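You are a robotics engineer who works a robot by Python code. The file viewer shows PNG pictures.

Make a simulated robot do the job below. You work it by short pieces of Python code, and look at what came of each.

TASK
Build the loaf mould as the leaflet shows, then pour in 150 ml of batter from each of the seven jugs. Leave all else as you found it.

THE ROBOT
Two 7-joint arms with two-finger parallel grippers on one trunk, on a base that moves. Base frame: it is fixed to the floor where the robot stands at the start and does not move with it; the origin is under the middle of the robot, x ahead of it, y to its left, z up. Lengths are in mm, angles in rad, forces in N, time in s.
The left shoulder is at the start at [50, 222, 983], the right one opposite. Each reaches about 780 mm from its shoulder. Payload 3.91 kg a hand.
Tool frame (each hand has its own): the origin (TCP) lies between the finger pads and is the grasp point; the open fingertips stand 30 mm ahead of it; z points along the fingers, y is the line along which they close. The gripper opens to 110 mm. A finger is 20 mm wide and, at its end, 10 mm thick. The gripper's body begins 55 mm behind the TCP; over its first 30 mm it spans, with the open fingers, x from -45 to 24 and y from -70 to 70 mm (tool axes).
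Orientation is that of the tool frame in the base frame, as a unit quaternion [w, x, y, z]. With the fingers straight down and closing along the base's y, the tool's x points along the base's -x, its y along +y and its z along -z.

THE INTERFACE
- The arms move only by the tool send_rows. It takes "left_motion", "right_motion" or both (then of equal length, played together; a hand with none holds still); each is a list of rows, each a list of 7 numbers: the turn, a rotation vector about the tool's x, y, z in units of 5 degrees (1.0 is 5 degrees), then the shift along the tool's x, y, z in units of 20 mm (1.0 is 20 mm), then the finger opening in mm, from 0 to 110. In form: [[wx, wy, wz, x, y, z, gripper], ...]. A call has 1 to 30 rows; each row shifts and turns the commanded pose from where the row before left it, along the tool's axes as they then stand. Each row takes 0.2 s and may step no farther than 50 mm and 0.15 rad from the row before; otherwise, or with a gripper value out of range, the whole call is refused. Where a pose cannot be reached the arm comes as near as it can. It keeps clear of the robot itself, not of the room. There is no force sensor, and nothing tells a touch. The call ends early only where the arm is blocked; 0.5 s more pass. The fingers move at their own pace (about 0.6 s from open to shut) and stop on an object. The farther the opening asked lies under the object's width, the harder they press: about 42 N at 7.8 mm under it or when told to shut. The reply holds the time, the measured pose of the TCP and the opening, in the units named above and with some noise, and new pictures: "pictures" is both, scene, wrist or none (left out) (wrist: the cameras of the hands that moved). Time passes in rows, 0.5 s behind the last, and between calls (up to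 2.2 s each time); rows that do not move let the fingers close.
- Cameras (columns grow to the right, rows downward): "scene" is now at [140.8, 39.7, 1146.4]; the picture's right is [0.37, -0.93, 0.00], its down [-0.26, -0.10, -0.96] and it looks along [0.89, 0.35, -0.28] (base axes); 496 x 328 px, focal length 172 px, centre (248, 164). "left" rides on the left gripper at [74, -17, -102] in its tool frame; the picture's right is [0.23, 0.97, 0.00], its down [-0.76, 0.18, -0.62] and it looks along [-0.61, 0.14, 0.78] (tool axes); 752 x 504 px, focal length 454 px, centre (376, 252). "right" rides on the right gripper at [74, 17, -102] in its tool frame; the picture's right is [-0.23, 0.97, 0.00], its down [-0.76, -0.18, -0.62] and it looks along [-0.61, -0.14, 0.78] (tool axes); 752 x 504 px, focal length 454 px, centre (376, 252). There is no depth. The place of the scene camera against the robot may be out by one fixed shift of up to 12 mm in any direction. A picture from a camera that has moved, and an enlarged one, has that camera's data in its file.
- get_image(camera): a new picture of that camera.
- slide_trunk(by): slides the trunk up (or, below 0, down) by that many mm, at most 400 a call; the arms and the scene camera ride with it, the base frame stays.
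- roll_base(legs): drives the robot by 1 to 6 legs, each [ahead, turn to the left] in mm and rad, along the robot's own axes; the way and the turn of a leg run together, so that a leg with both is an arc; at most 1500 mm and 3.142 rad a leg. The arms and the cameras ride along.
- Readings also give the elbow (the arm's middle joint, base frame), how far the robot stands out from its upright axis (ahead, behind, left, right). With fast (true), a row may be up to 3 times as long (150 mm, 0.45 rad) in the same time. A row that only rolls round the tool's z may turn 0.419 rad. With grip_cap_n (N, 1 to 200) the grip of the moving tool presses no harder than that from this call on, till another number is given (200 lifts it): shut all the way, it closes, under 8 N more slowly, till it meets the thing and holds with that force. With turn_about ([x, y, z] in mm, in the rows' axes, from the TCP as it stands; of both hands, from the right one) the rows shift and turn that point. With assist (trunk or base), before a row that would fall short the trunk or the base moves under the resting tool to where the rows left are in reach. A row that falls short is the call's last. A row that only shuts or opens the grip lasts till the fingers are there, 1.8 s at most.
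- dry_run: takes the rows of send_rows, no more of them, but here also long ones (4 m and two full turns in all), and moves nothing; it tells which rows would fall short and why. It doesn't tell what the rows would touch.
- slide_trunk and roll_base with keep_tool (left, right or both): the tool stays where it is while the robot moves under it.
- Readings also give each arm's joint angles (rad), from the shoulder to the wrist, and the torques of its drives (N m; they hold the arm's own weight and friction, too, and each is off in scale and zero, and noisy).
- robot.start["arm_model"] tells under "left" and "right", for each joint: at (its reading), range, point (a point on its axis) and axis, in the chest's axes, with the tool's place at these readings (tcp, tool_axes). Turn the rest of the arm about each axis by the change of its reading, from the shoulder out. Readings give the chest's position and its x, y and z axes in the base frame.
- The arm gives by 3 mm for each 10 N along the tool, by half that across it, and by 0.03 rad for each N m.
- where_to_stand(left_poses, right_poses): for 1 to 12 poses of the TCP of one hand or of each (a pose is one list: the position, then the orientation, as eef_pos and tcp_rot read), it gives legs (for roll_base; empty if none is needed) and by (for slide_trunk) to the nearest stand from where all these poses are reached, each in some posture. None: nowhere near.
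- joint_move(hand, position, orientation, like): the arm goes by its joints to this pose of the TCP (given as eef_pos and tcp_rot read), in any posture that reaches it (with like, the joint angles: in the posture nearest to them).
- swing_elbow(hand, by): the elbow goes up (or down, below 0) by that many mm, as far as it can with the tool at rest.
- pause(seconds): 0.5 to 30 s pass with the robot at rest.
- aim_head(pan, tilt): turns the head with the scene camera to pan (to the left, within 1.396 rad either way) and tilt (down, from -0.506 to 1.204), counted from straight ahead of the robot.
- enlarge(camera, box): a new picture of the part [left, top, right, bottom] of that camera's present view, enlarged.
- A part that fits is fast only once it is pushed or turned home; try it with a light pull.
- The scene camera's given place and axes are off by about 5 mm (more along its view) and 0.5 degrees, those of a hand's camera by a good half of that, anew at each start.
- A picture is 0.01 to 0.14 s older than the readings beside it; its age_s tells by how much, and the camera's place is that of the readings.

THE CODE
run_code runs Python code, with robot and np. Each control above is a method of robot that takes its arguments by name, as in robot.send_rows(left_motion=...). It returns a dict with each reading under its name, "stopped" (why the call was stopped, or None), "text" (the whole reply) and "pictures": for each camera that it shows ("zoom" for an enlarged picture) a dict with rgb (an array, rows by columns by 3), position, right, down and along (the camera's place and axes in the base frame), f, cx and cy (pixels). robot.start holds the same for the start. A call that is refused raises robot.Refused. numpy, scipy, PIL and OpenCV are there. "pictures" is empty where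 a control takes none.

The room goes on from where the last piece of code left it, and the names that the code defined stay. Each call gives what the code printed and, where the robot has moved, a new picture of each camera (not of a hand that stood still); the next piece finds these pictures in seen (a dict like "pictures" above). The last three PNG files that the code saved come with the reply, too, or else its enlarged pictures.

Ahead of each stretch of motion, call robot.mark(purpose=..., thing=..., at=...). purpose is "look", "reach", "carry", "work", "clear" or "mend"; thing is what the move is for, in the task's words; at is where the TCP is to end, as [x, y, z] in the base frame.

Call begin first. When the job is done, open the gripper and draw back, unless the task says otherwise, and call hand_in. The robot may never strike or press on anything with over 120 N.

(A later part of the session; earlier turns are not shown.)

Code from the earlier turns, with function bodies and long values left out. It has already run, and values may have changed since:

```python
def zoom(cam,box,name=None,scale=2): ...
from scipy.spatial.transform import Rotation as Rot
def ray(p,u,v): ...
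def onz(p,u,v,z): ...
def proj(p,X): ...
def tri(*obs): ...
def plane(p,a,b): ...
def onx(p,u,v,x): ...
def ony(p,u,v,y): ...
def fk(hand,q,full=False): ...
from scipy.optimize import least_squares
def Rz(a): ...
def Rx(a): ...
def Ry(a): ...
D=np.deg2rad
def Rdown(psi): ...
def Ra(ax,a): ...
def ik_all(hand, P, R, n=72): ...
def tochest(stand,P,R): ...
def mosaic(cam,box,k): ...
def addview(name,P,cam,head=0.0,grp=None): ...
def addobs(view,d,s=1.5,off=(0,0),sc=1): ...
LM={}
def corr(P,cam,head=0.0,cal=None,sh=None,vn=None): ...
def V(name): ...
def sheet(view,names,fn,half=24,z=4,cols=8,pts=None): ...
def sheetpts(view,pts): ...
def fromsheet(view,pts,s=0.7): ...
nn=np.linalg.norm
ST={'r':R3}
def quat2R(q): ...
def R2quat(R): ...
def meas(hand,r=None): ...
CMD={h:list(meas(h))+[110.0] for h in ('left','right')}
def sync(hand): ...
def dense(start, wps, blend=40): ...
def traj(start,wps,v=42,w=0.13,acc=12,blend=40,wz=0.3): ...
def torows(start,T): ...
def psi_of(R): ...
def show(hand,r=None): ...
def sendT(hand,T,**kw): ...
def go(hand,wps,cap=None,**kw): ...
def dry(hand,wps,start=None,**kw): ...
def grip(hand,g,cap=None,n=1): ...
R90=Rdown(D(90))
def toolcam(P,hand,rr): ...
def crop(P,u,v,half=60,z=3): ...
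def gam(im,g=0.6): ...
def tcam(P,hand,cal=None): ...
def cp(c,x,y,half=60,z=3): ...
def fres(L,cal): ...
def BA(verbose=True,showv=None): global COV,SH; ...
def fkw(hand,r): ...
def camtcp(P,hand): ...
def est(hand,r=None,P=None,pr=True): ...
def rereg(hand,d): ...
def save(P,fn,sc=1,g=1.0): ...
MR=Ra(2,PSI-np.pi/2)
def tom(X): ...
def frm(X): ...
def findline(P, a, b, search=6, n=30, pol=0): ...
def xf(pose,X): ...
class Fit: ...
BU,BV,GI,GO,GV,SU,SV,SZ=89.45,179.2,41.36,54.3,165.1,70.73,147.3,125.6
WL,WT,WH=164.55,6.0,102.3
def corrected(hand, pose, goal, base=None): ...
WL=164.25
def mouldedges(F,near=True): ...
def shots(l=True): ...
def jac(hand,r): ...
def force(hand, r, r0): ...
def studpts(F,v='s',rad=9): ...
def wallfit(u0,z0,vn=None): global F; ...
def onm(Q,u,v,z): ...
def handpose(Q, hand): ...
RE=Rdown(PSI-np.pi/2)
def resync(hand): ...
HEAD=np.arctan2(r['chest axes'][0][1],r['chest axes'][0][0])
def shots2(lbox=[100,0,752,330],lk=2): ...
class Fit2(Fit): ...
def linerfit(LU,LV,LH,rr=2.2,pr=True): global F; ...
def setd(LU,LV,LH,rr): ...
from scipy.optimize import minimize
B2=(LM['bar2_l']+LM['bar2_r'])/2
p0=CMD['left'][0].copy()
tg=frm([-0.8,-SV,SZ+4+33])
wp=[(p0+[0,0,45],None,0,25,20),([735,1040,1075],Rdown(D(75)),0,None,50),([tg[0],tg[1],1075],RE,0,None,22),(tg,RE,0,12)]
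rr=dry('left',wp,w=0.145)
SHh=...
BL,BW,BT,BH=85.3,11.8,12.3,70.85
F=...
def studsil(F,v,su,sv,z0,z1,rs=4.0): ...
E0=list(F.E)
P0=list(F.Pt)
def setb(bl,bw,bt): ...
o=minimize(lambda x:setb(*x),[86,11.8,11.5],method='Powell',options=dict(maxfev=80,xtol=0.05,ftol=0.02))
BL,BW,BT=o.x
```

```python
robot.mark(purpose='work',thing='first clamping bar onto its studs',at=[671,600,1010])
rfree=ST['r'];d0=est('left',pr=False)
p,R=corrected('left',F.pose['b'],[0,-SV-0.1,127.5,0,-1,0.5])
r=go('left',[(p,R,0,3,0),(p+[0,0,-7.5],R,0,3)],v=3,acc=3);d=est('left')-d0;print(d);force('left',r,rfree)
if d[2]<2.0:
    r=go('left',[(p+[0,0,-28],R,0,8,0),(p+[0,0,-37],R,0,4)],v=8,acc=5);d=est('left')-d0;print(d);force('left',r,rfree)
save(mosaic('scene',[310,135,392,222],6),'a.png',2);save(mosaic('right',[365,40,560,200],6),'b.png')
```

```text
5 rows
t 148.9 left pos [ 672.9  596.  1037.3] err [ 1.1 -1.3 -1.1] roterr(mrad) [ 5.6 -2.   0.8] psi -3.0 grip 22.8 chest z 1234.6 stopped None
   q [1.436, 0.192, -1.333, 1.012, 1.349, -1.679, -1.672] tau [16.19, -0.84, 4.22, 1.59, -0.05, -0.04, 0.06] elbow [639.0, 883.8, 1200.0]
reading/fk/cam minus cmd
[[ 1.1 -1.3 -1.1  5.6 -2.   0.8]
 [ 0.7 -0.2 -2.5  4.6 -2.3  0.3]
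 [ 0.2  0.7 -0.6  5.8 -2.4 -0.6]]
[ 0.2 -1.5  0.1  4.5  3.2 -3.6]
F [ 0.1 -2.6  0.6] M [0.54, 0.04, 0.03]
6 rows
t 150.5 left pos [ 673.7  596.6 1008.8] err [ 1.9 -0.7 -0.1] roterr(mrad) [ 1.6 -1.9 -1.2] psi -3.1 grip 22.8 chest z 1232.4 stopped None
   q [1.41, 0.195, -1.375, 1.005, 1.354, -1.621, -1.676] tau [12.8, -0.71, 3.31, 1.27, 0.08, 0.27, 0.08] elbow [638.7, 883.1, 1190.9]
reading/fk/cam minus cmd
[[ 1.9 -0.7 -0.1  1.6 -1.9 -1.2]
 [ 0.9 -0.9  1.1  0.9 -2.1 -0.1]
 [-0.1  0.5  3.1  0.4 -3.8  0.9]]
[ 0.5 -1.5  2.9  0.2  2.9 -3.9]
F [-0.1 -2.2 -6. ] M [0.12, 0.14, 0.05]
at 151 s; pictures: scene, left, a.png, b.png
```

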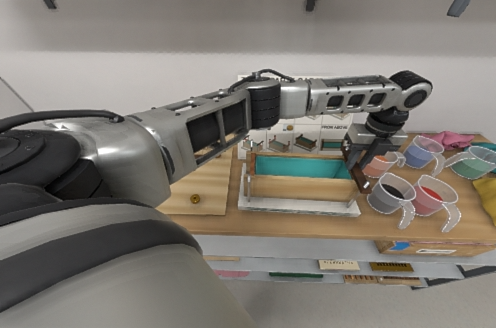

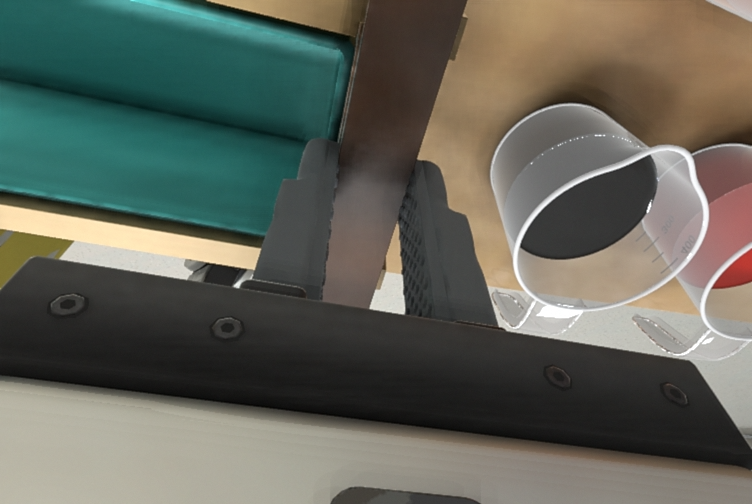

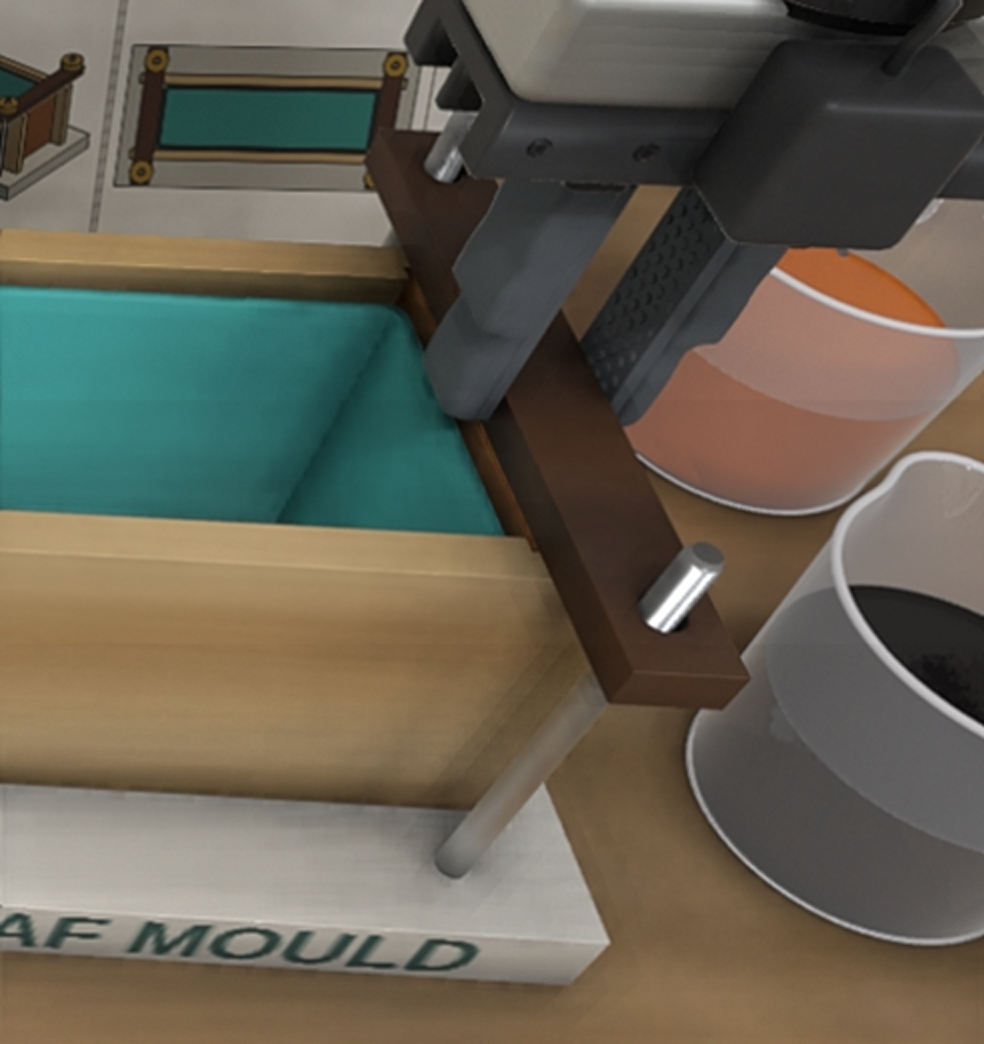

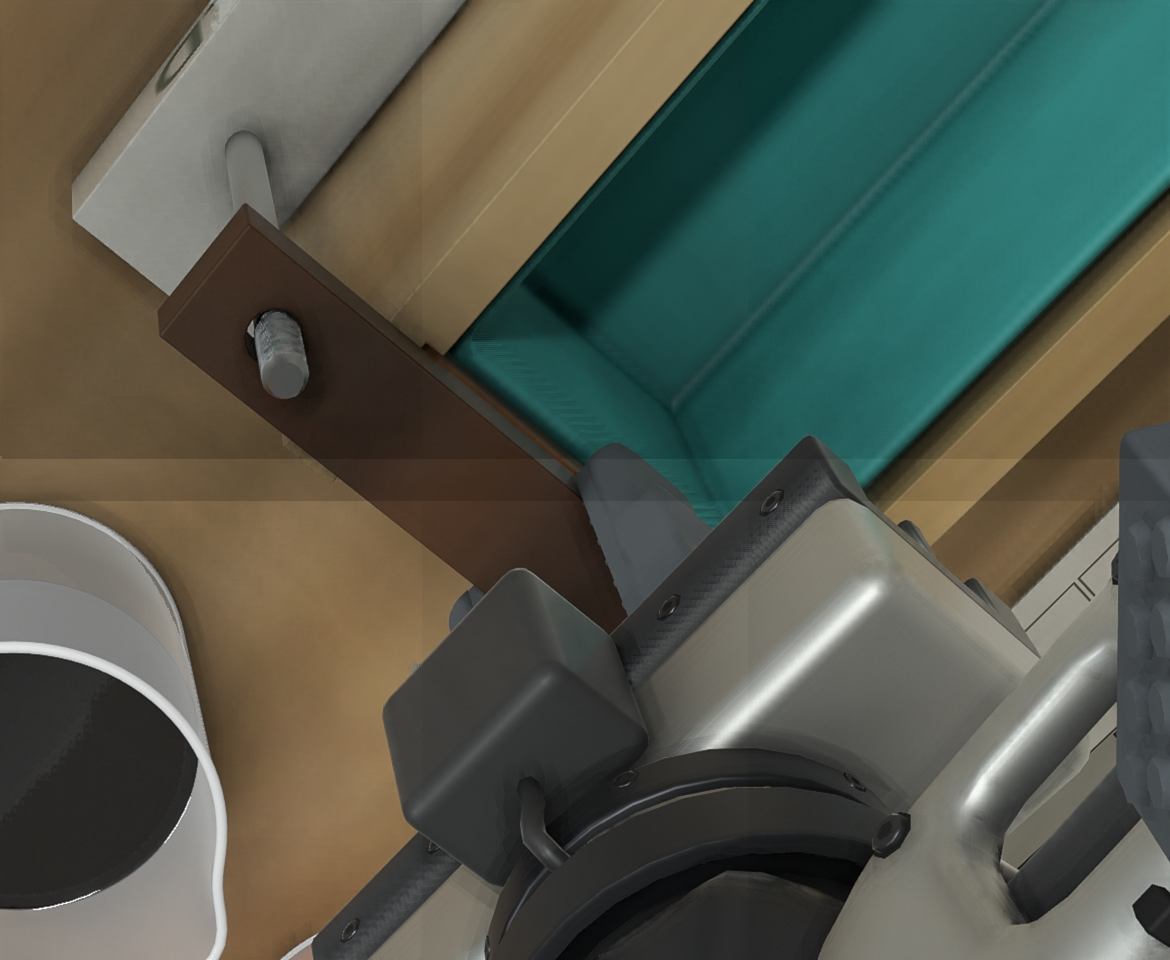

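```python
rereg('left',np.array([0.6,0,-1.5,2,-3,1]))
p0=CMD['left'][0].copy()
robot.mark(purpose='clear',thing='first clamping bar of the loaf mould',at=[float(x) for x in p0+[0,0,50]])
wp=[(p0+[0,0,52],None,38,20,20),([745,980,1062],Rdown(D(75)),40,None,50),([B2[0],B2[1],1010],R90,40,None,40),([B2[0],B2[1],955],R90,40,20)]
rr=dry('left',wp+[([B2[0],B2[1],900],R90,42)],w=0.145)
if 'every row' in rr['text']:
    r=grip('left',38)
    robot.mark(purpose='reach',thing='second clamping bar of the loaf mould',at=[float(B2[0]),float(B2[1]),901])
    r=go('left',wp,w=0.145);est('left')
    M13=mosaic('left',[100,0,700,330],2.5);save(M13,'a.png')
```

```text
24 rows: every row is in reach
t 151.2 left pos [ 671.8  597.1 1007.1] err [-0.6 -0.2 -0.3] roterr(mrad) [-2.4  1.1 -2.2] psi -3.1 grip 37.7 chest z 1232.3 stopped None
   q [1.403, 0.197, -1.379, 1.009, 1.351, -1.614, -1.672] tau [16.53, -0.15, 4.36, 1.63, -0.02, -0.12, 0.06] elbow [640.1, 881.9, 1188.9]
22 rows
t 156.0 left pos [ 811.1 1149.2  954.5] err [-1.1  1.1 -0.5] roterr(mrad) [-1.4 -1.4 -2.8] psi 89.8 grip 39.8 chest z 1229.8 stopped None
   q [1.0, 1.726, -1.377, 1.6, 1.649, -1.197, -0.976] tau [3.92, 6.68, 4.77, -0.29, -0.03, -0.01, 0.01] elbow [576.6, 1286.4, 1248.2]
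reading/fk/cam minus cmd
[[-1.1  1.1 -0.5 -1.4 -1.4 -2.8]
 [-0.7  3.1 -1.  -0.5 -0.9 -2.7]
 [-0.7  1.6  0.6 -0.4 -1.2 -5.4]]
at 156 s; pictures: scene, left, a.png
```

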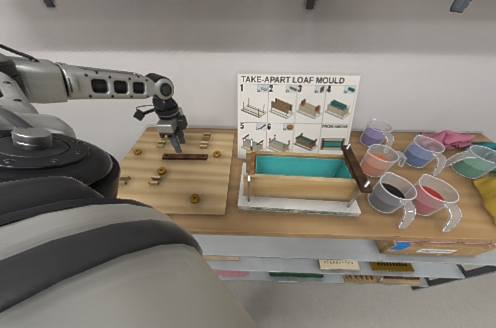

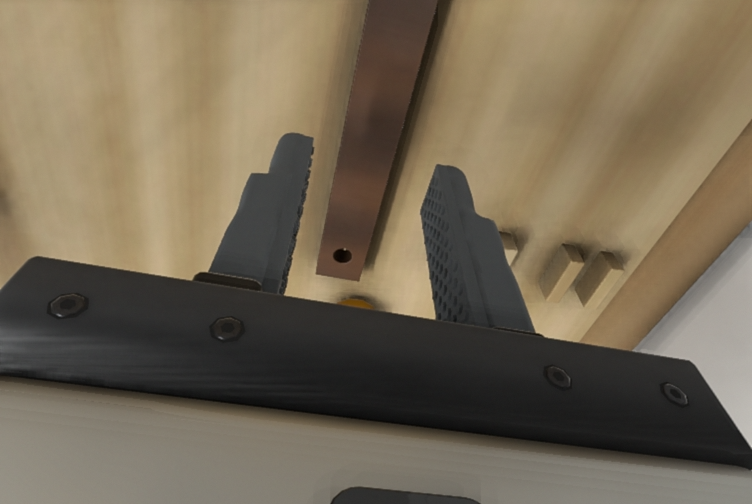

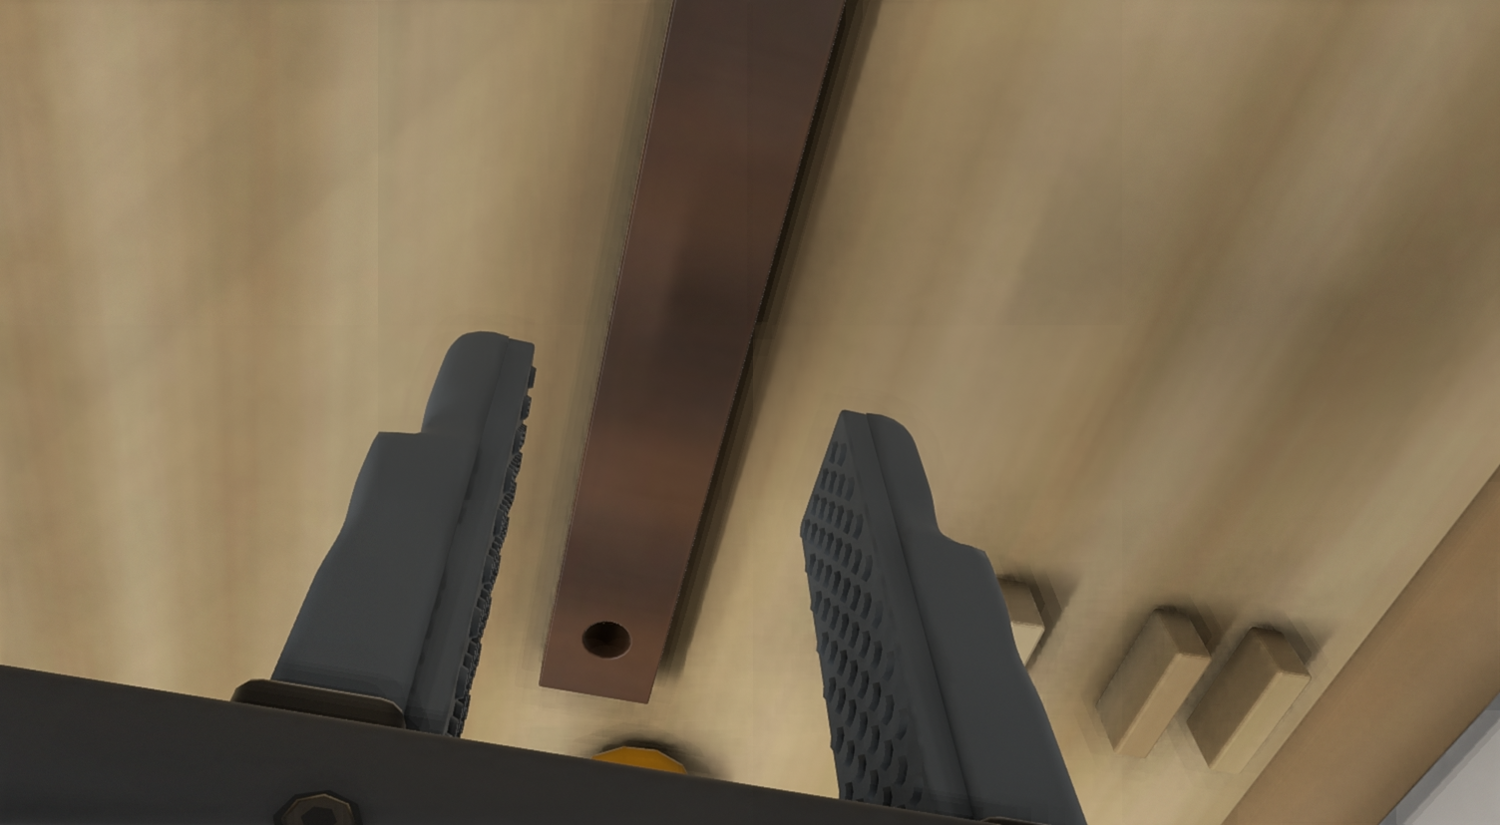

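```python
Q=corr(M13,'left');print(onz(Q,606,639,B2[2]),LM['bar2_r'])
rereg('left',np.array([-0.8,1.6,0,-0.7,-1,-3]))
r=go('left',[([B2[0],B2[1],925],R90,38,20,10),([B2[0],B2[1],B2[2]+21],R90,36,10)],v=25)
r=grip('left',0);d=est('left')
Ms=corr(mosaic('scene',[150,130,232,185],6),'scene',HEAD);save(Ms,'b.png',2)
p0=CMD['left'][0].copy();tg=frm([0,SV,SZ+4+31.5])
wp=[(p0+[0,0,45],None,0,25,20),([770,1080,1070],Rdown(D(60)),0,None,50),([tg[0],tg[1],1072],RE,0,None,22),(tg,RE,0,12)]
rr=dry('left',wp,w=0.145)
if 'every row' in rr['text'] and 21<r['left_gripper_width']<25:
    robot.mark(purpose='carry',thing='second clamping bar of the loaf mould',at=[float(tg[0]),float(tg[1]),1010])
    r=go('left',wp,w=0.145);est('left')
    SHi=dict(s=corr(mosaic('scene',[220,125,302,222],6),'scene',HEAD),l=corr(mosaic('left',[100,0,752,330],2),'left'));save(SHi['s'],'a.png',2);save(SHi['l'],'c.png')
```

```text
[ 812.8 1077.5  881. ] [ 812.1 1077.2  881. ]
5 rows
t 157.5 left pos [ 811.4 1147.7  901.7] err [-0.8 -0.4 -0.3] roterr(mrad) [-2.8  0.   2.8] psi 90.2 grip 35.8 chest z 1229.8 stopped None
   q [0.927, 1.644, -1.452, 1.529, 1.648, -1.047, -0.972] tau [4.5, 7.4, 4.75, -0.19, 0.04, -0.12, 0.0] elbow [594.9, 1274.8, 1232.9]
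t 158.1 left pos [ 811.3 1147.8  901.6] err [-0.9 -0.3 -0.4] roterr(mrad) [-2.8  0.   2.8] psi 90.2 grip 22.7 chest z 1229.8 stopped None
   q [0.927, 1.644, -1.452, 1.529, 1.648, -1.047, -0.972] tau [4.42, 6.47, 4.64, -0.48, 0.0, -0.1, 0.03] elbow [594.9, 1274.8, 1232.9]
reading/fk/cam minus cmd
[[-0.9 -0.3 -0.4 -2.8  0.   2.8]
 [ 0.1  0.1 -1.  -3.6 -1.4  2.5]
 [-1.5 -0.1  0.8 -2.  -0.8  0.5]]
18 rows: every row is in reach
18 rows
t 162.2 left pos [ 687.1  892.9 1045.1] err [ 1.8 -1.3 -1.4] roterr(mrad) [0. 0. 6.] psi -2.4 grip 22.7 chest z 1235.0 stopped None
   q [1.229, 1.229, -1.173, 2.082, 1.508, -1.689, -1.628] tau [8.36, 2.3, 4.73, 0.6, -0.06, 0.01, -0.01] elbow [661.2, 1179.4, 1202.6]
reading/fk/cam minus cmd
[[ 1.8 -1.3 -1.4  0.   0.   6. ]
 [ 0.8 -0.9 -0.2 -1.4 -0.5  5.4]
 [-0.3 -0.5 -0.6 -1.  -0.1  4.3]]
at 162 s; pictures: scene, left, b.png, a.png, c.png
```

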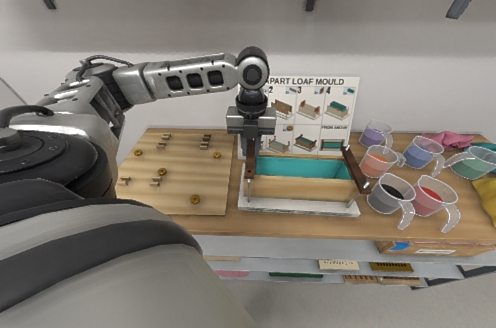

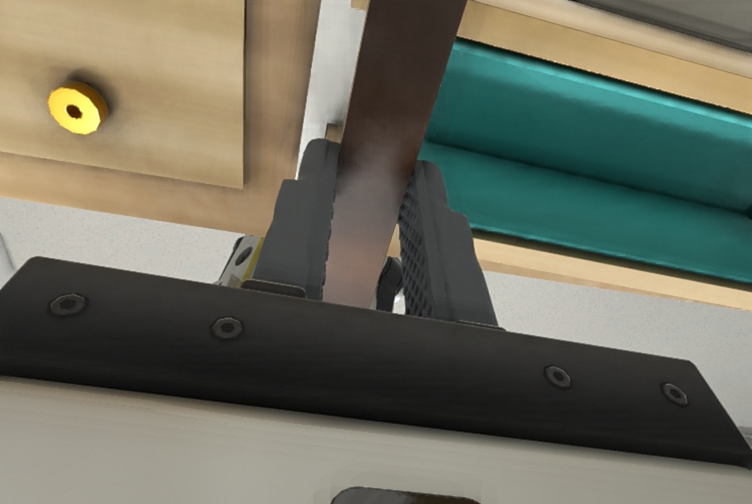

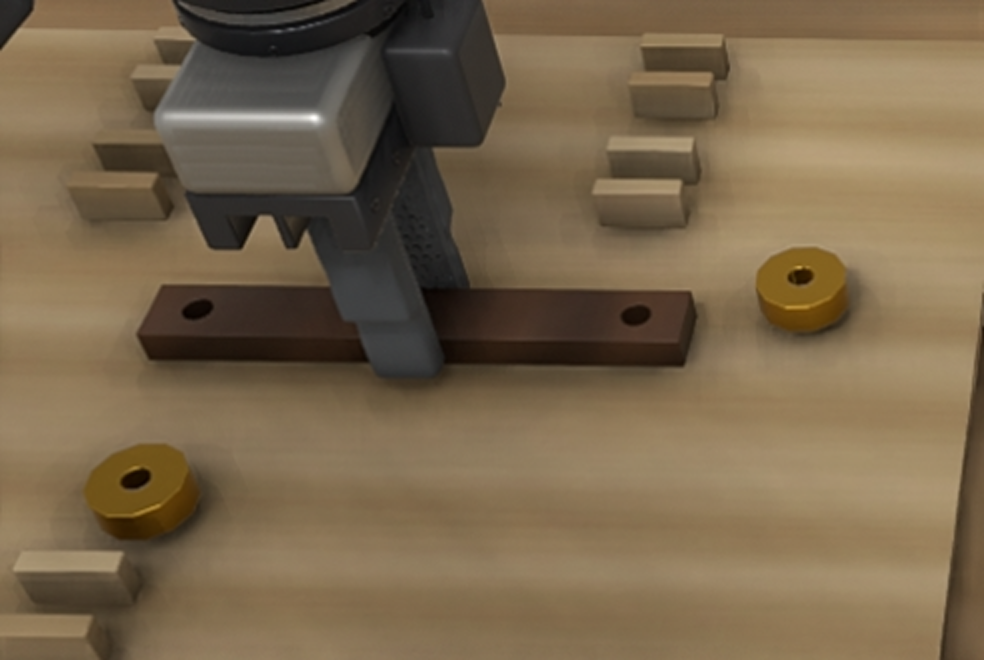

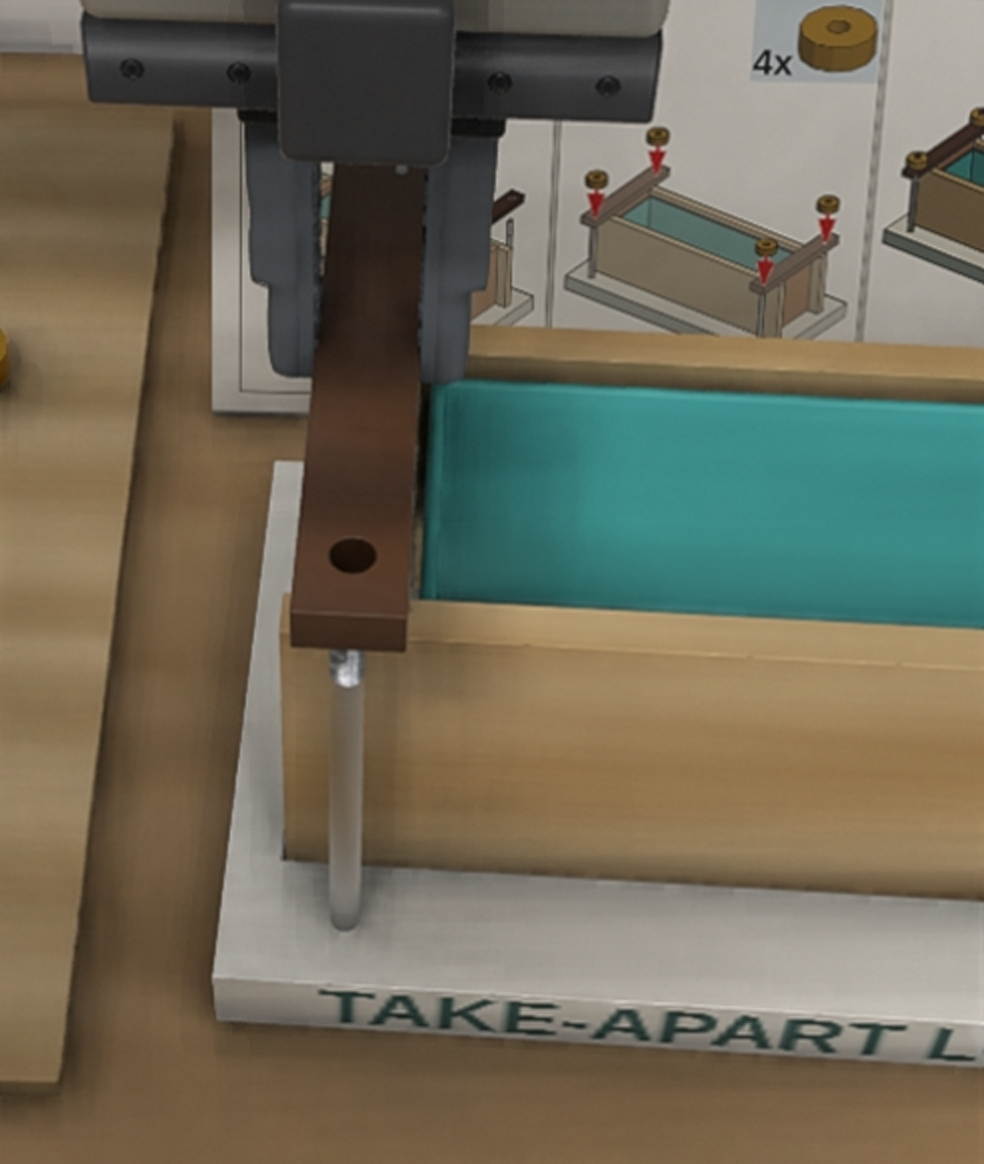

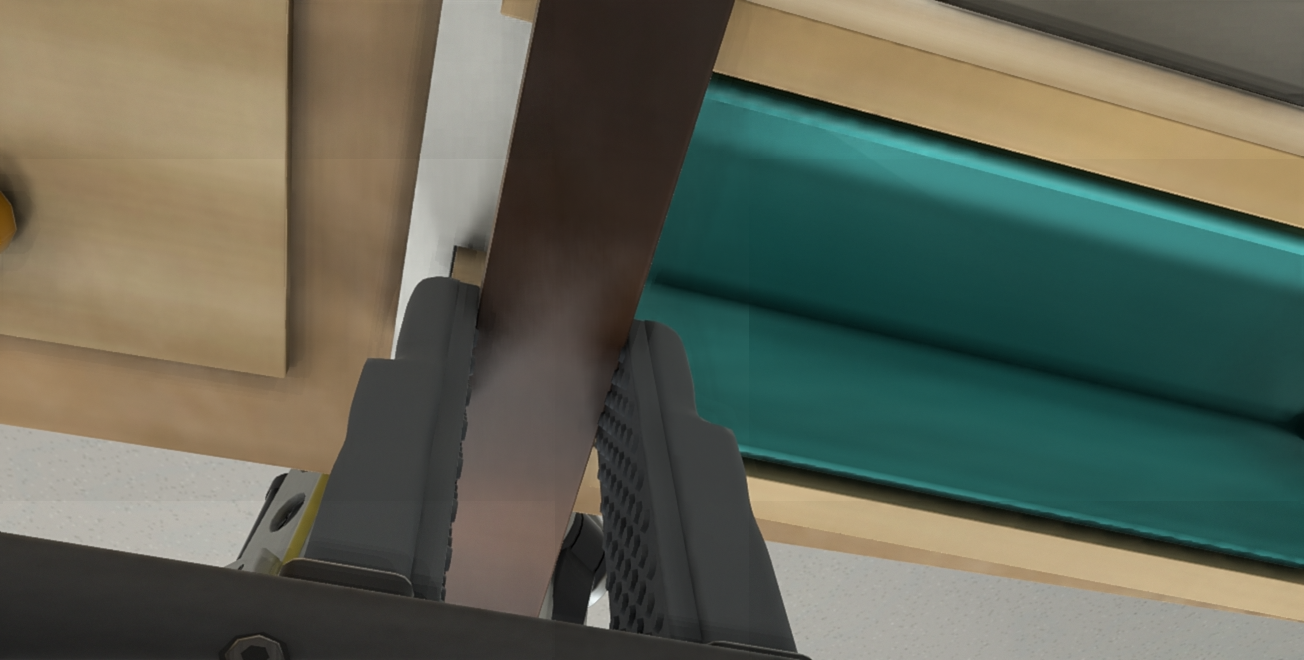

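```python
print('in-hand: holes',onz(Ms,197/2,309/2,881),onz(Ms,636/2,315/2,881),'finger',onx(Ms,372/2,362/2,811.5-19),onx(Ms,444/2,360/2,811.5-14))
F=Fit2(SHi,dict(b=([0.5,SV,128.5,0,0,3],[4,4,1.5,4,3,8]),w=([-47.81,-0.35,-8.68,0,2.5,0],[0.3,0.2,0.2,0.5,4,1]),w1=([47.8,-0.37,-8.7,0,0,0],[0.3,0.2,0.2,0.5,3,1])))
F.point('s',None,[-BU,BV,0],213/2,977/2);F.point('s',None,[BU,BV,0],274/2,462/2);F.point('l',None,[-GI,GV,0],453,245,1);F.solve(False)
F.edge('s',None,[-GO,30,0],[-GO,130,0],3);F.edge('s',None,[-85,BV,0],[80,BV,0],3);F.edge('l',None,[-50,BV,0],[25,BV,0],5)
F.edge('s','w',[WT,0,WH],[WT,125,WH],3);F.edge('s','w1',[WT,0,WH],[WT,120,WH],3);F.edge('s','w',[-WT,WL,20],[-WT,WL,WH-10],3)
F.edge('l','w',[WT,-130,WH],[WT,-70,WH],4,px=[(755,476),(1295,582)]);F.edge('l','w1',[-WT,-130,WH],[-WT,-70,WH],4,px=[(720,72),(1295,224)]);F.edge('l','w',[-WT,-130,WH],[-WT,-70,WH],3,px=[(765,518),(1295,618)],sig=1)
studsil(F,'s',-SU,SV,15,100)
F.point('s','b',[-BH,0,BT],352.5/2,555.5/2,0.4)
F.edge('s','b',[-BL,BW,BT],[BL,BW,BT],2,px=[(308/2,420/2),(292/2,595/2)]);F.edge('s','b',[-BL,-BW,0],[-BL,BW,0],2,px=[(297/2,646/2),(400/2,650/2)])
F.edge('l','b',[-BL,-BW,BT],[BL,-BW,BT],3,px=[(733,8),(638,310)]);F.edge('l','b',[-BL,-BW,BT],[BL,-BW,BT],3,px=[(590,455),(542,605)]);F.edge('l','b',[-BL,BW,0],[BL,BW,0],3,px=[(533,25),(485,240)])
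F.solve()
ph,Rh=handpose(F.cam('l'),'left');print('hand',tom(ph),1000*Rot.from_matrix(MR.T@Rh@Rdown(0).T).as_rotvec())
print(xf(F.pose['b'],[[-BH,0,0],[BH,0,0]]))
```

```text
in-hand: holes [ 811.9 1220.3  881. ] [ 812.  1078.1  881. ] finger [ 792.5 1158.9  877.5] [ 797.5 1138.3  873.8]
s [-0.1  0.2 -0.  -0.1  1.2 -0.3]
l [-0.1  0.3 -0.8 -0.6  0.5 -1.6]
b [1.58, 146.84, 128.17, -0.27, 1.13, 6.06] +- [0.82, 0.19, 0.89, 3.92, 3.05, 1.53]
w [-47.87, -0.37, -8.67, 0.04, 0.74, 0.04] +- [0.26, 0.15, 0.17, 0.49, 2.95, 0.86]
w1 [47.73, -0.37, -8.67, 0.01, -0.7, -0.14] +- [0.25, 0.2, 0.18, 0.5, 2.55, 0.82]
  big l b [-86.8  11.9   0. ] [86.8 11.9  0. ] [ 1.8 -2.6]
hand [ -0.1 146.9 161.4] [-0.6  0.5  5.8]
[[-69.3 146.4 128.3]
 [ 72.4 147.3 128.1]]
at 162 s; pictures: none, as the robot has not moved
```

```python
robot.mark(purpose='work',thing='second clamping bar onto its studs',at=[685,894,1010])
rfree=ST['r'];d0=est('left',pr=False)
p,R=corrected('left',[0.5,146.85,129.3,0,0.5,6],[0.1,SV,127.5,0,0,2])
r=go('left',[(p,R,0,3,0),(p+[0,0,-7.5],R,0,3)],v=3,acc=3);d=est('left')-d0;print(d);force('left',r,rfree)
if d[2]<2.0:
    r=go('left',[(p+[0,0,-28],R,0,8,0),(p+[0,0,-37],R,0,4)],v=8,acc=5);d=est('left')-d0;print(d);force('left',r,rfree)
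save(mosaic('scene',[228,125,392,222],6),'a.png',1.5)
```

```text
4 rows
t 163.2 left pos [ 686.6  893.1 1036.5] err [ 1.7 -1.5 -0.7] roterr(mrad) [0.  0.5 2. ] psi -2.9 grip 22.7 chest z 1235.0 stopped None
   q [1.208, 1.23, -1.183, 2.082, 1.487, -1.665, -1.639] tau [8.32, 2.52, 5.06, 0.6, -0.07, -0.01, 0.01] elbow [659.7, 1181.1, 1200.4]
reading/fk/cam minus cmd
[[ 1.7 -1.5 -0.7  0.   0.5  2. ]
 [ 1.2 -1.5 -0.4 -2.2 -0.9  0.4]
 [-0.5 -1.5  0.8 -2.6  1.4  0.8]]
[ 0.1 -0.6  0.6 -0.8  0.5 -4.2]
F [-0.1  0.8  0.6] M [-0.13, -0.02, 0.02]
6 rows
t 164.7 left pos [ 686.5  895.2 1010.9] err [1.6 0.6 3.2] roterr(mrad) [-1.9  2.6  2. ] psi -2.9 grip 22.7 chest z 1234.6 stopped None
   q [1.152, 1.232, -1.211, 2.073, 1.435, -1.602, -1.649] tau [6.52, 2.59, 3.58, 0.32, -0.22, 0.06, 0.0] elbow [660.8, 1181.8, 1196.8]
reading/fk/cam minus cmd
[[ 1.6  0.6  3.2 -1.9  2.6  2. ]
 [ 2.  -0.9  3.  -1.2  0.9  1. ]
 [-0.1 -0.7  4.6 -0.4  2.4  0.8]]
[ 0.4  0.6  4.3 -0.4  2.1 -4. ]
F [ 0.1  1.5 -5.3] M [-0.34, -0.14, 0.01]
at 165 s; pictures: scene, left, a.png
```

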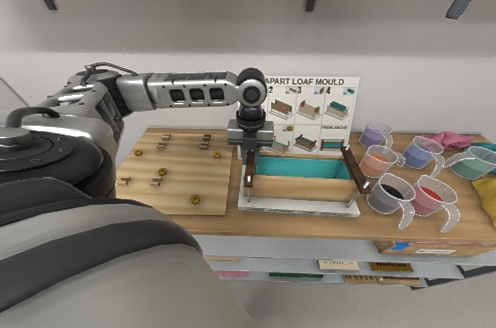

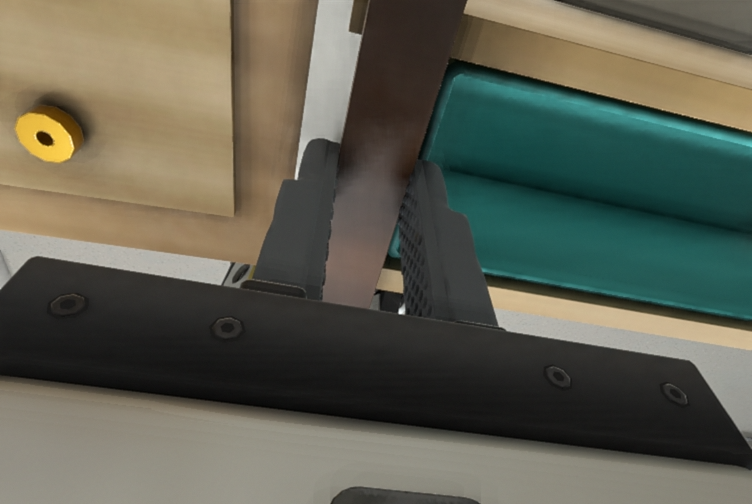

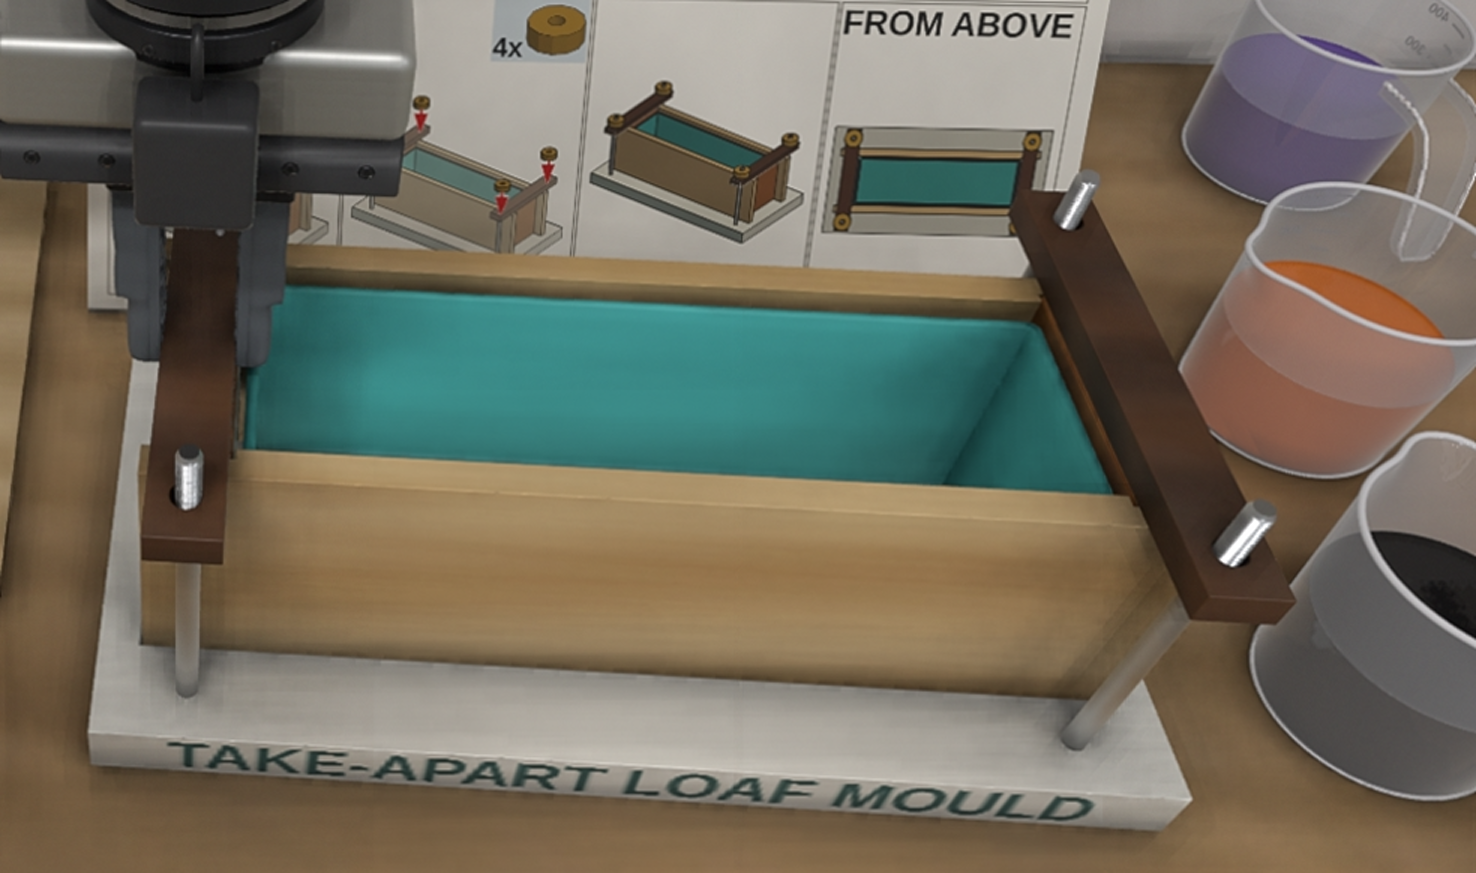

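```python
rereg('left',np.array([0.8,-0.8,-0.5,-1,0.5,2]))
p0=CMD['left'][0].copy();N=LM['nutD'];print(N,[LM[k] for k in ('nutA','nutB','nutC')])
RN=Rdown(D(120))
wp=[(p0+[0,0,45],None,40,20,20),([790,1000,1045],Rdown(D(85)),44,None,40),([N[0],N[1],1000],Rdown(D(115)),44,None,30),([N[0],N[1],940],RN,44,20)]
rr=dry('left',wp+[([N[0],N[1],900],RN,44)],w=0.145)
if 'every row' in rr['text']:
    robot.mark(purpose='clear',thing='second clamping bar of the loaf mould',at=[float(x) for x in p0+[0,0,45]])
    r=grip('left',38)
    robot.mark(purpose='reach',thing='first nut of the loaf mould',at=[float(N[0]),float(N[1]),902])
    r=go('left',wp,w=0.145);est('left')
    M14=mosaic('left',[280,20,490,200],5);save(M14,'a.png');save(mosaic('scene',[175,130,257,185],6),'b.png',2)
```

```text
[ 827.5 1026.1  884.3] [array([ 833.8, 1342.9,  884.4]), array([ 623.9, 1065.9,  884.4]), array([ 735.7, 1210.3,  884.4])]
24 rows: every row is in reach
t 165.3 left pos [ 685.9  893.7 1007.6] err [ 0.2 -0.1  0.4] roterr(mrad) [1.1 2.  0. ] psi -2.9 grip 37.5 chest z 1235.1 stopped None
   q [1.147, 1.232, -1.215, 2.073, 1.429, -1.595, -1.648] tau [8.28, 2.46, 5.08, 1.01, -0.05, -0.06, 0.05] elbow [661.9, 1180.4, 1192.0]
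22 rows
t 170.0 left pos [ 827.9 1025.3  939.8] err [ 0.4 -0.8 -0.2] roterr(mrad) [2.7 0.7 2.7] psi 120.2 grip 42.8 chest z 1233.1 stopped None
   q [1.035, 1.408, -1.295, 1.553, 1.491, -1.318, -0.171] tau [7.33, 5.03, 5.48, 0.28, -0.03, 0.01, 0.0] elbow [633.7, 1225.7, 1201.0]
reading/fk/cam minus cmd
[[ 0.4 -0.8 -0.2  2.7  0.7  2.7]
 [ 1.  -0.7 -0.6  0.9  2.2  3.4]
 [-0.8 -0.3  0.7  0.8  1.9  0.8]]
at 170 s; pictures: scene, left, a.png, b.png
```

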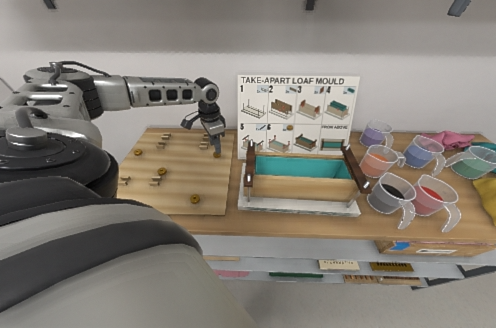

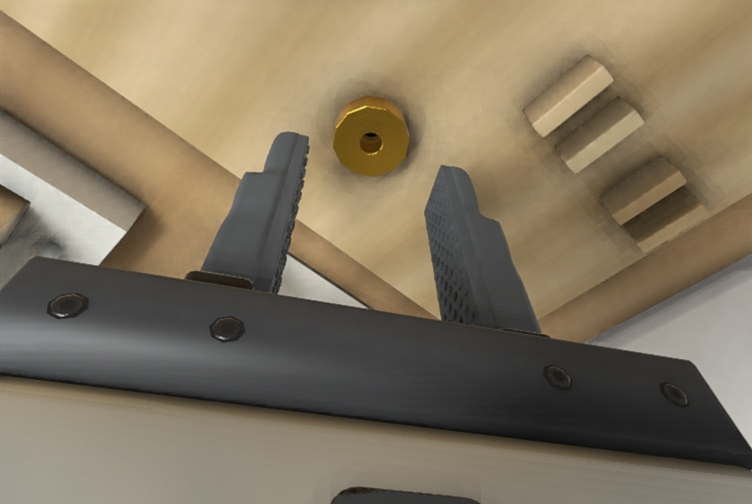

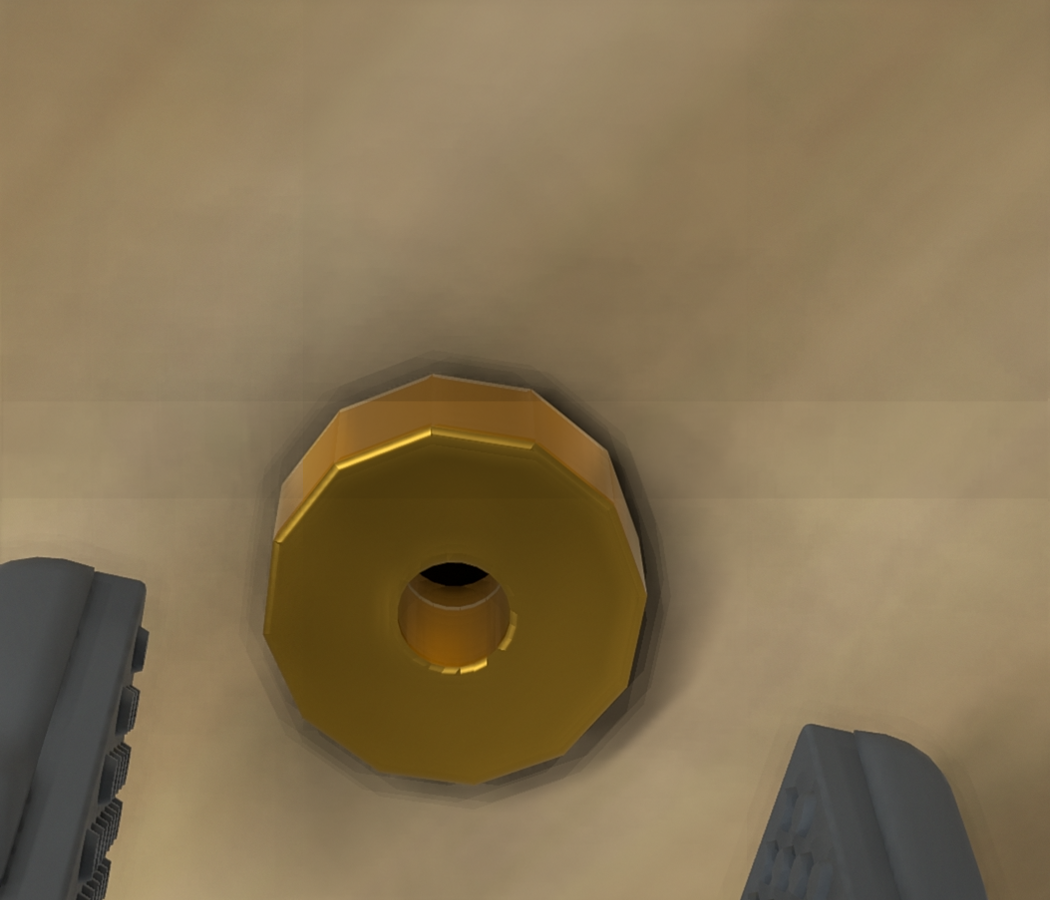

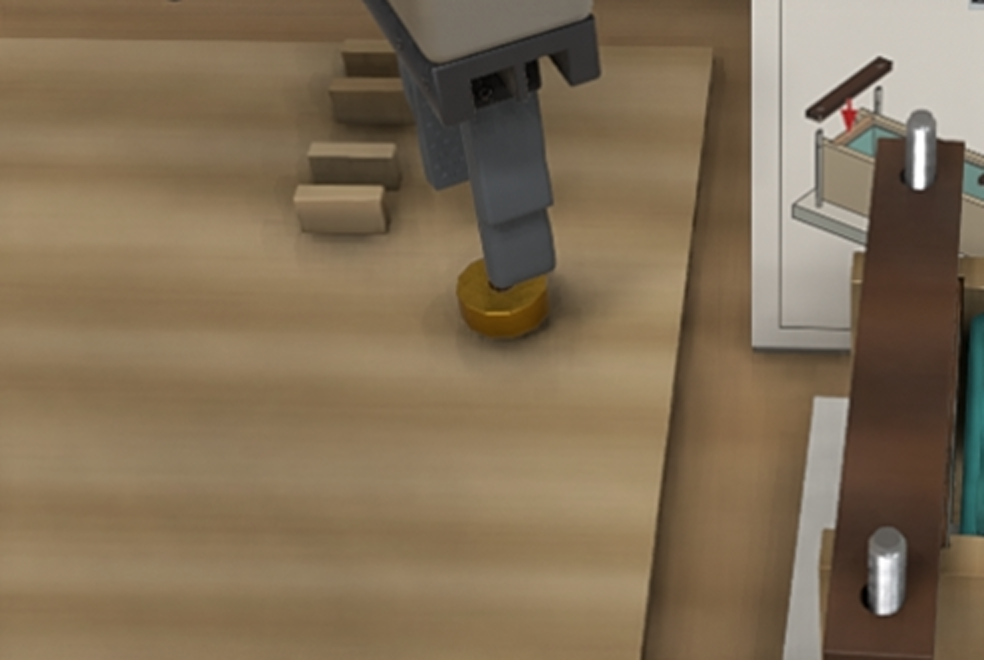

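```python
Tl=tcam(M14,'left')
top=[(432,430),(535,443),(612,503),(647,594),(628,688),(565,753),(474,784),(378,771),(300,718),(264,634),(275,542),(337,466)]
X=np.array([onz(Tl,u,v,55.8) for u,v in top]);c=X.mean(0);ang=np.arctan2(X[:,1]-c[1],X[:,0]-c[0])
print(c,nn(X-c,axis=1),np.rad2deg(np.angle(np.exp(12j*ang).mean())/12))
for (u,v),i in zip([(434,375),(531,389),(606,450),(340,410)],(0,1,2,11)):
    o,d_=ray(Tl,u,v);t=((X[i]-o)[:2]@d_[:2])/(d_[:2]@d_[:2]);print((o+t*d_)-X[i])
print('hole',onz(Tl,398,612,55.8),onz(Tl,511,616,55.8))
print(onz(corr(M14,'left'),454,615,N[2]),N)
```

```text
[ 0.2  0.1 55.8] [14.6 14.8 14.8 14.9 15.  14.8 14.7 14.8 15.  14.8 14.7 14.6] 10.80290032593836
[ 0.   0.  11.4]
[-0.  -0.  11.1]
[ 0.   0.1 10.4]
[-0.  -0.3 11.2]
hole [-0.5 -4.1 55.8] [ 1.1  4.4 55.8]
[ 826.7 1026.   884.3] [ 827.5 1026.1  884.3]
at 170 s; pictures: none, as the robot has not moved
```

```python
def nut_in_hand(guess=(0,0,20.2),fn=None):
    M=mosaic('left',[310,90,470,220],5);T=tcam(M,'left')
    if fn: save(M,fn,1,0.8)
    return M,T
pc,Rc=CMD['left'][0].copy(),CMD['left'][1]
RN2=Rdown(D(124.2));tgt=pc+Rc@[0.2,0.1,0]+[0,0,-35.7]
r=go('left',[(tgt,RN2,40)],v=12,acc=6)
r=grip('left',0);est('left')
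Mn,Tn=nut_in_hand(fn='a.png')
```

```text
5 rows
t 171.3 left pos [ 828.6 1025.9  904.2] err [ 1.1 -0.4 -0.1] roterr(mrad) [0.1 4.5 0.1] psi 124.2 grip 41.0 chest z 1233.1 stopped None
   q [0.972, 1.367, -1.318, 1.501, 1.475, -1.232, -0.108] tau [7.68, 5.54, 4.97, 0.35, 0.01, 0.0, 0.07] elbow [636.9, 1216.7, 1190.4]
t 171.9 left pos [ 828.8 1026.   904.3] err [ 1.3 -0.3  0. ] roterr(mrad) [0.9 1.8 0.1] psi 124.2 grip 27.0 chest z 1233.2 stopped None
   q [0.972, 1.367, -1.319, 1.501, 1.475, -1.232, -0.108] tau [7.71, 5.48, 4.74, 0.51, 0.14, -0.13, 0.02] elbow [637.4, 1219.1, 1196.4]
reading/fk/cam minus cmd
[[ 1.3 -0.3  0.   0.9  1.8  0.1]
 [ 1.  -0.5 -0.1  2.5  3.1  1. ]
 [ 0.7 -1.3  0.4  0.7  0.5 -0.7]]
at 172 s; pictures: scene, left, a.png
```

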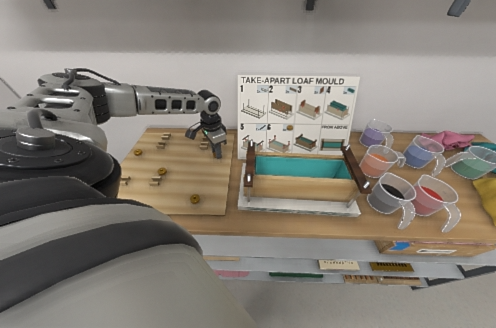

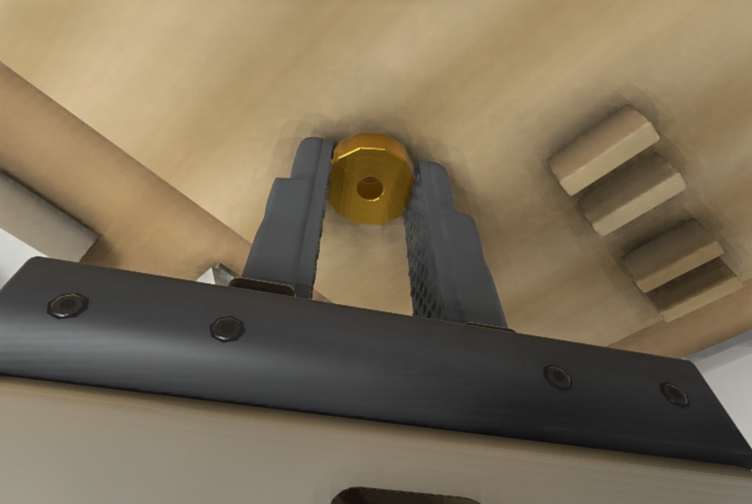

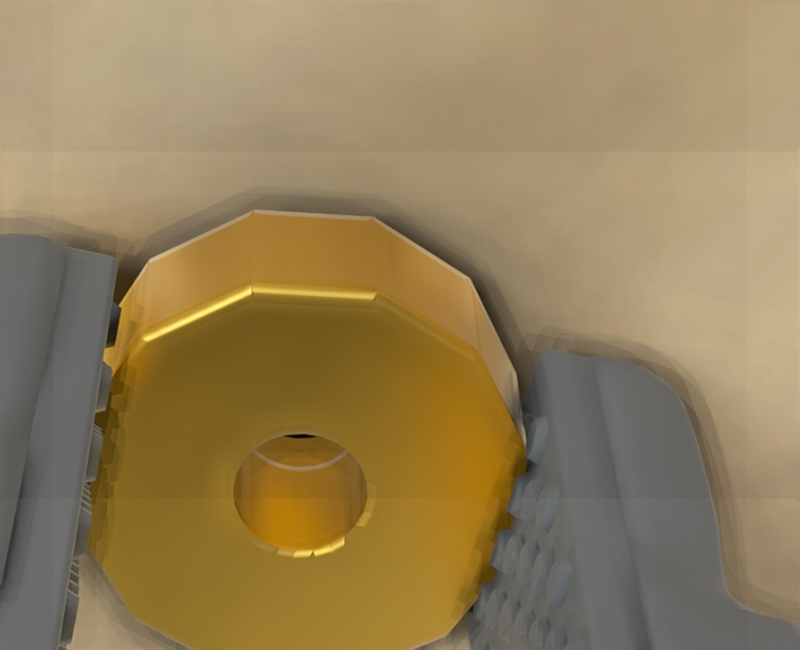

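```python
def nutfit(T,hole,tops,bots,z0=20.2):
    def verts(x,k,dz): 
        a=x[3]+np.array(k)*np.pi/6;return np.stack([x[0]+14.7*np.cos(a),x[1]+14.7*np.sin(a),np.full(len(a),x[2]+dz)],1)
    c=onz(T,*hole,z0);A=lambda pts,z:[np.arctan2(*(onz(T,u,v,z)-c)[1::-1]) for u,v in pts]
    at,ab=np.array(A(tops,z0)),np.array(A(bots,z0+11.3));a0=np.angle(np.exp(12j*np.concatenate([at,ab])).mean())/12
    kt=np.round((at-a0)/(np.pi/6));kb=np.round((ab-a0)/(np.pi/6))
    f=least_squares(lambda x:np.concatenate([proj(T,x[:3])-hole,(proj(T,verts(x,kt,0.2))-tops).ravel()/1.5,(proj(T,verts(x,kb,11.3))-bots).ravel()/1.5,[(x[2]-z0)/0.4]]),[c[0],c[1],z0,a0])
    print('nut top centre',np.round(f.x[:3],2),'vertex deg',round(np.rad2deg(f.x[3]),1),'rms',round(np.sqrt((f.fun**2).mean()),1));return f.x
nx=nutfit(Tn,(301,492),[(252,288),(377,294),(475,355),(145,340)],[(254,210),(374,217),(471,277),(148,262)])
def studw(su,sv,z): return frm([su*SU,sv*SV,z])
p0=CMD['left'][0].copy();RS=Rdown(D(253));tg=studw(1,1,SZ+4+31.6)-RS@[nx[0],nx[1],0]
wp=[(p0+[0,0,40],None,0,25,20),([800,980,1065],Rdown(D(190)),0,None,40),([tg[0],tg[1],1065],Rdown(D(246)),0,None,15),(tg,RS,0,12)]
rr=dry('left',wp+[(tg+[0,0,-22],RS,0),(None,Rdown(D(150))),(None,Rdown(D(40))),(None,Rdown(D(-70)))],w=0.145)
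if 'every row' in rr['text']:
    robot.mark(purpose='carry',thing='first nut of the loaf mould',at=[float(tg[0]),float(tg[1]),1022])
    r=go('left',wp,w=0.145);est('left')
    SHj=dict(s=corr(mosaic('scene',[220,115,302,222],6),'scene',HEAD),l=corr(mosaic('left',[100,0,752,330],2.5),'left'));save(SHj['s'],'a.png',2);save(SHj['l'],'c.png')
```

```text
nut top centre [ 0.7 -0.1 20.6] vertex deg 5.2 rms 1.3
43 rows: every row is in reach
22 rows
t 176.7 left pos [ 757.6  891.1 1045.8] err [ 1.5 -0.4 -0.8] roterr(mrad) [ 1.2 -1.6  0.1] psi -107.0 grip 27.0 chest z 1233.2 stopped None
   q [1.236, 1.168, -1.141, 1.801, 1.471, -1.716, 2.602] tau [9.83, 2.58, 5.4, 0.87, -0.03, -0.01, -0.02] elbow [668.0, 1164.3, 1195.7]
reading/fk/cam minus cmd
[[ 1.5 -0.4 -0.8  1.2 -1.6  0.1]
 [ 1.8 -1.1  0.5 -0.2 -0.3  0.6]
 [ 0.8 -0.2  1.9  0.6  0.1  0.6]]
at 177 s; pictures: scene, left, a.png, c.png
```

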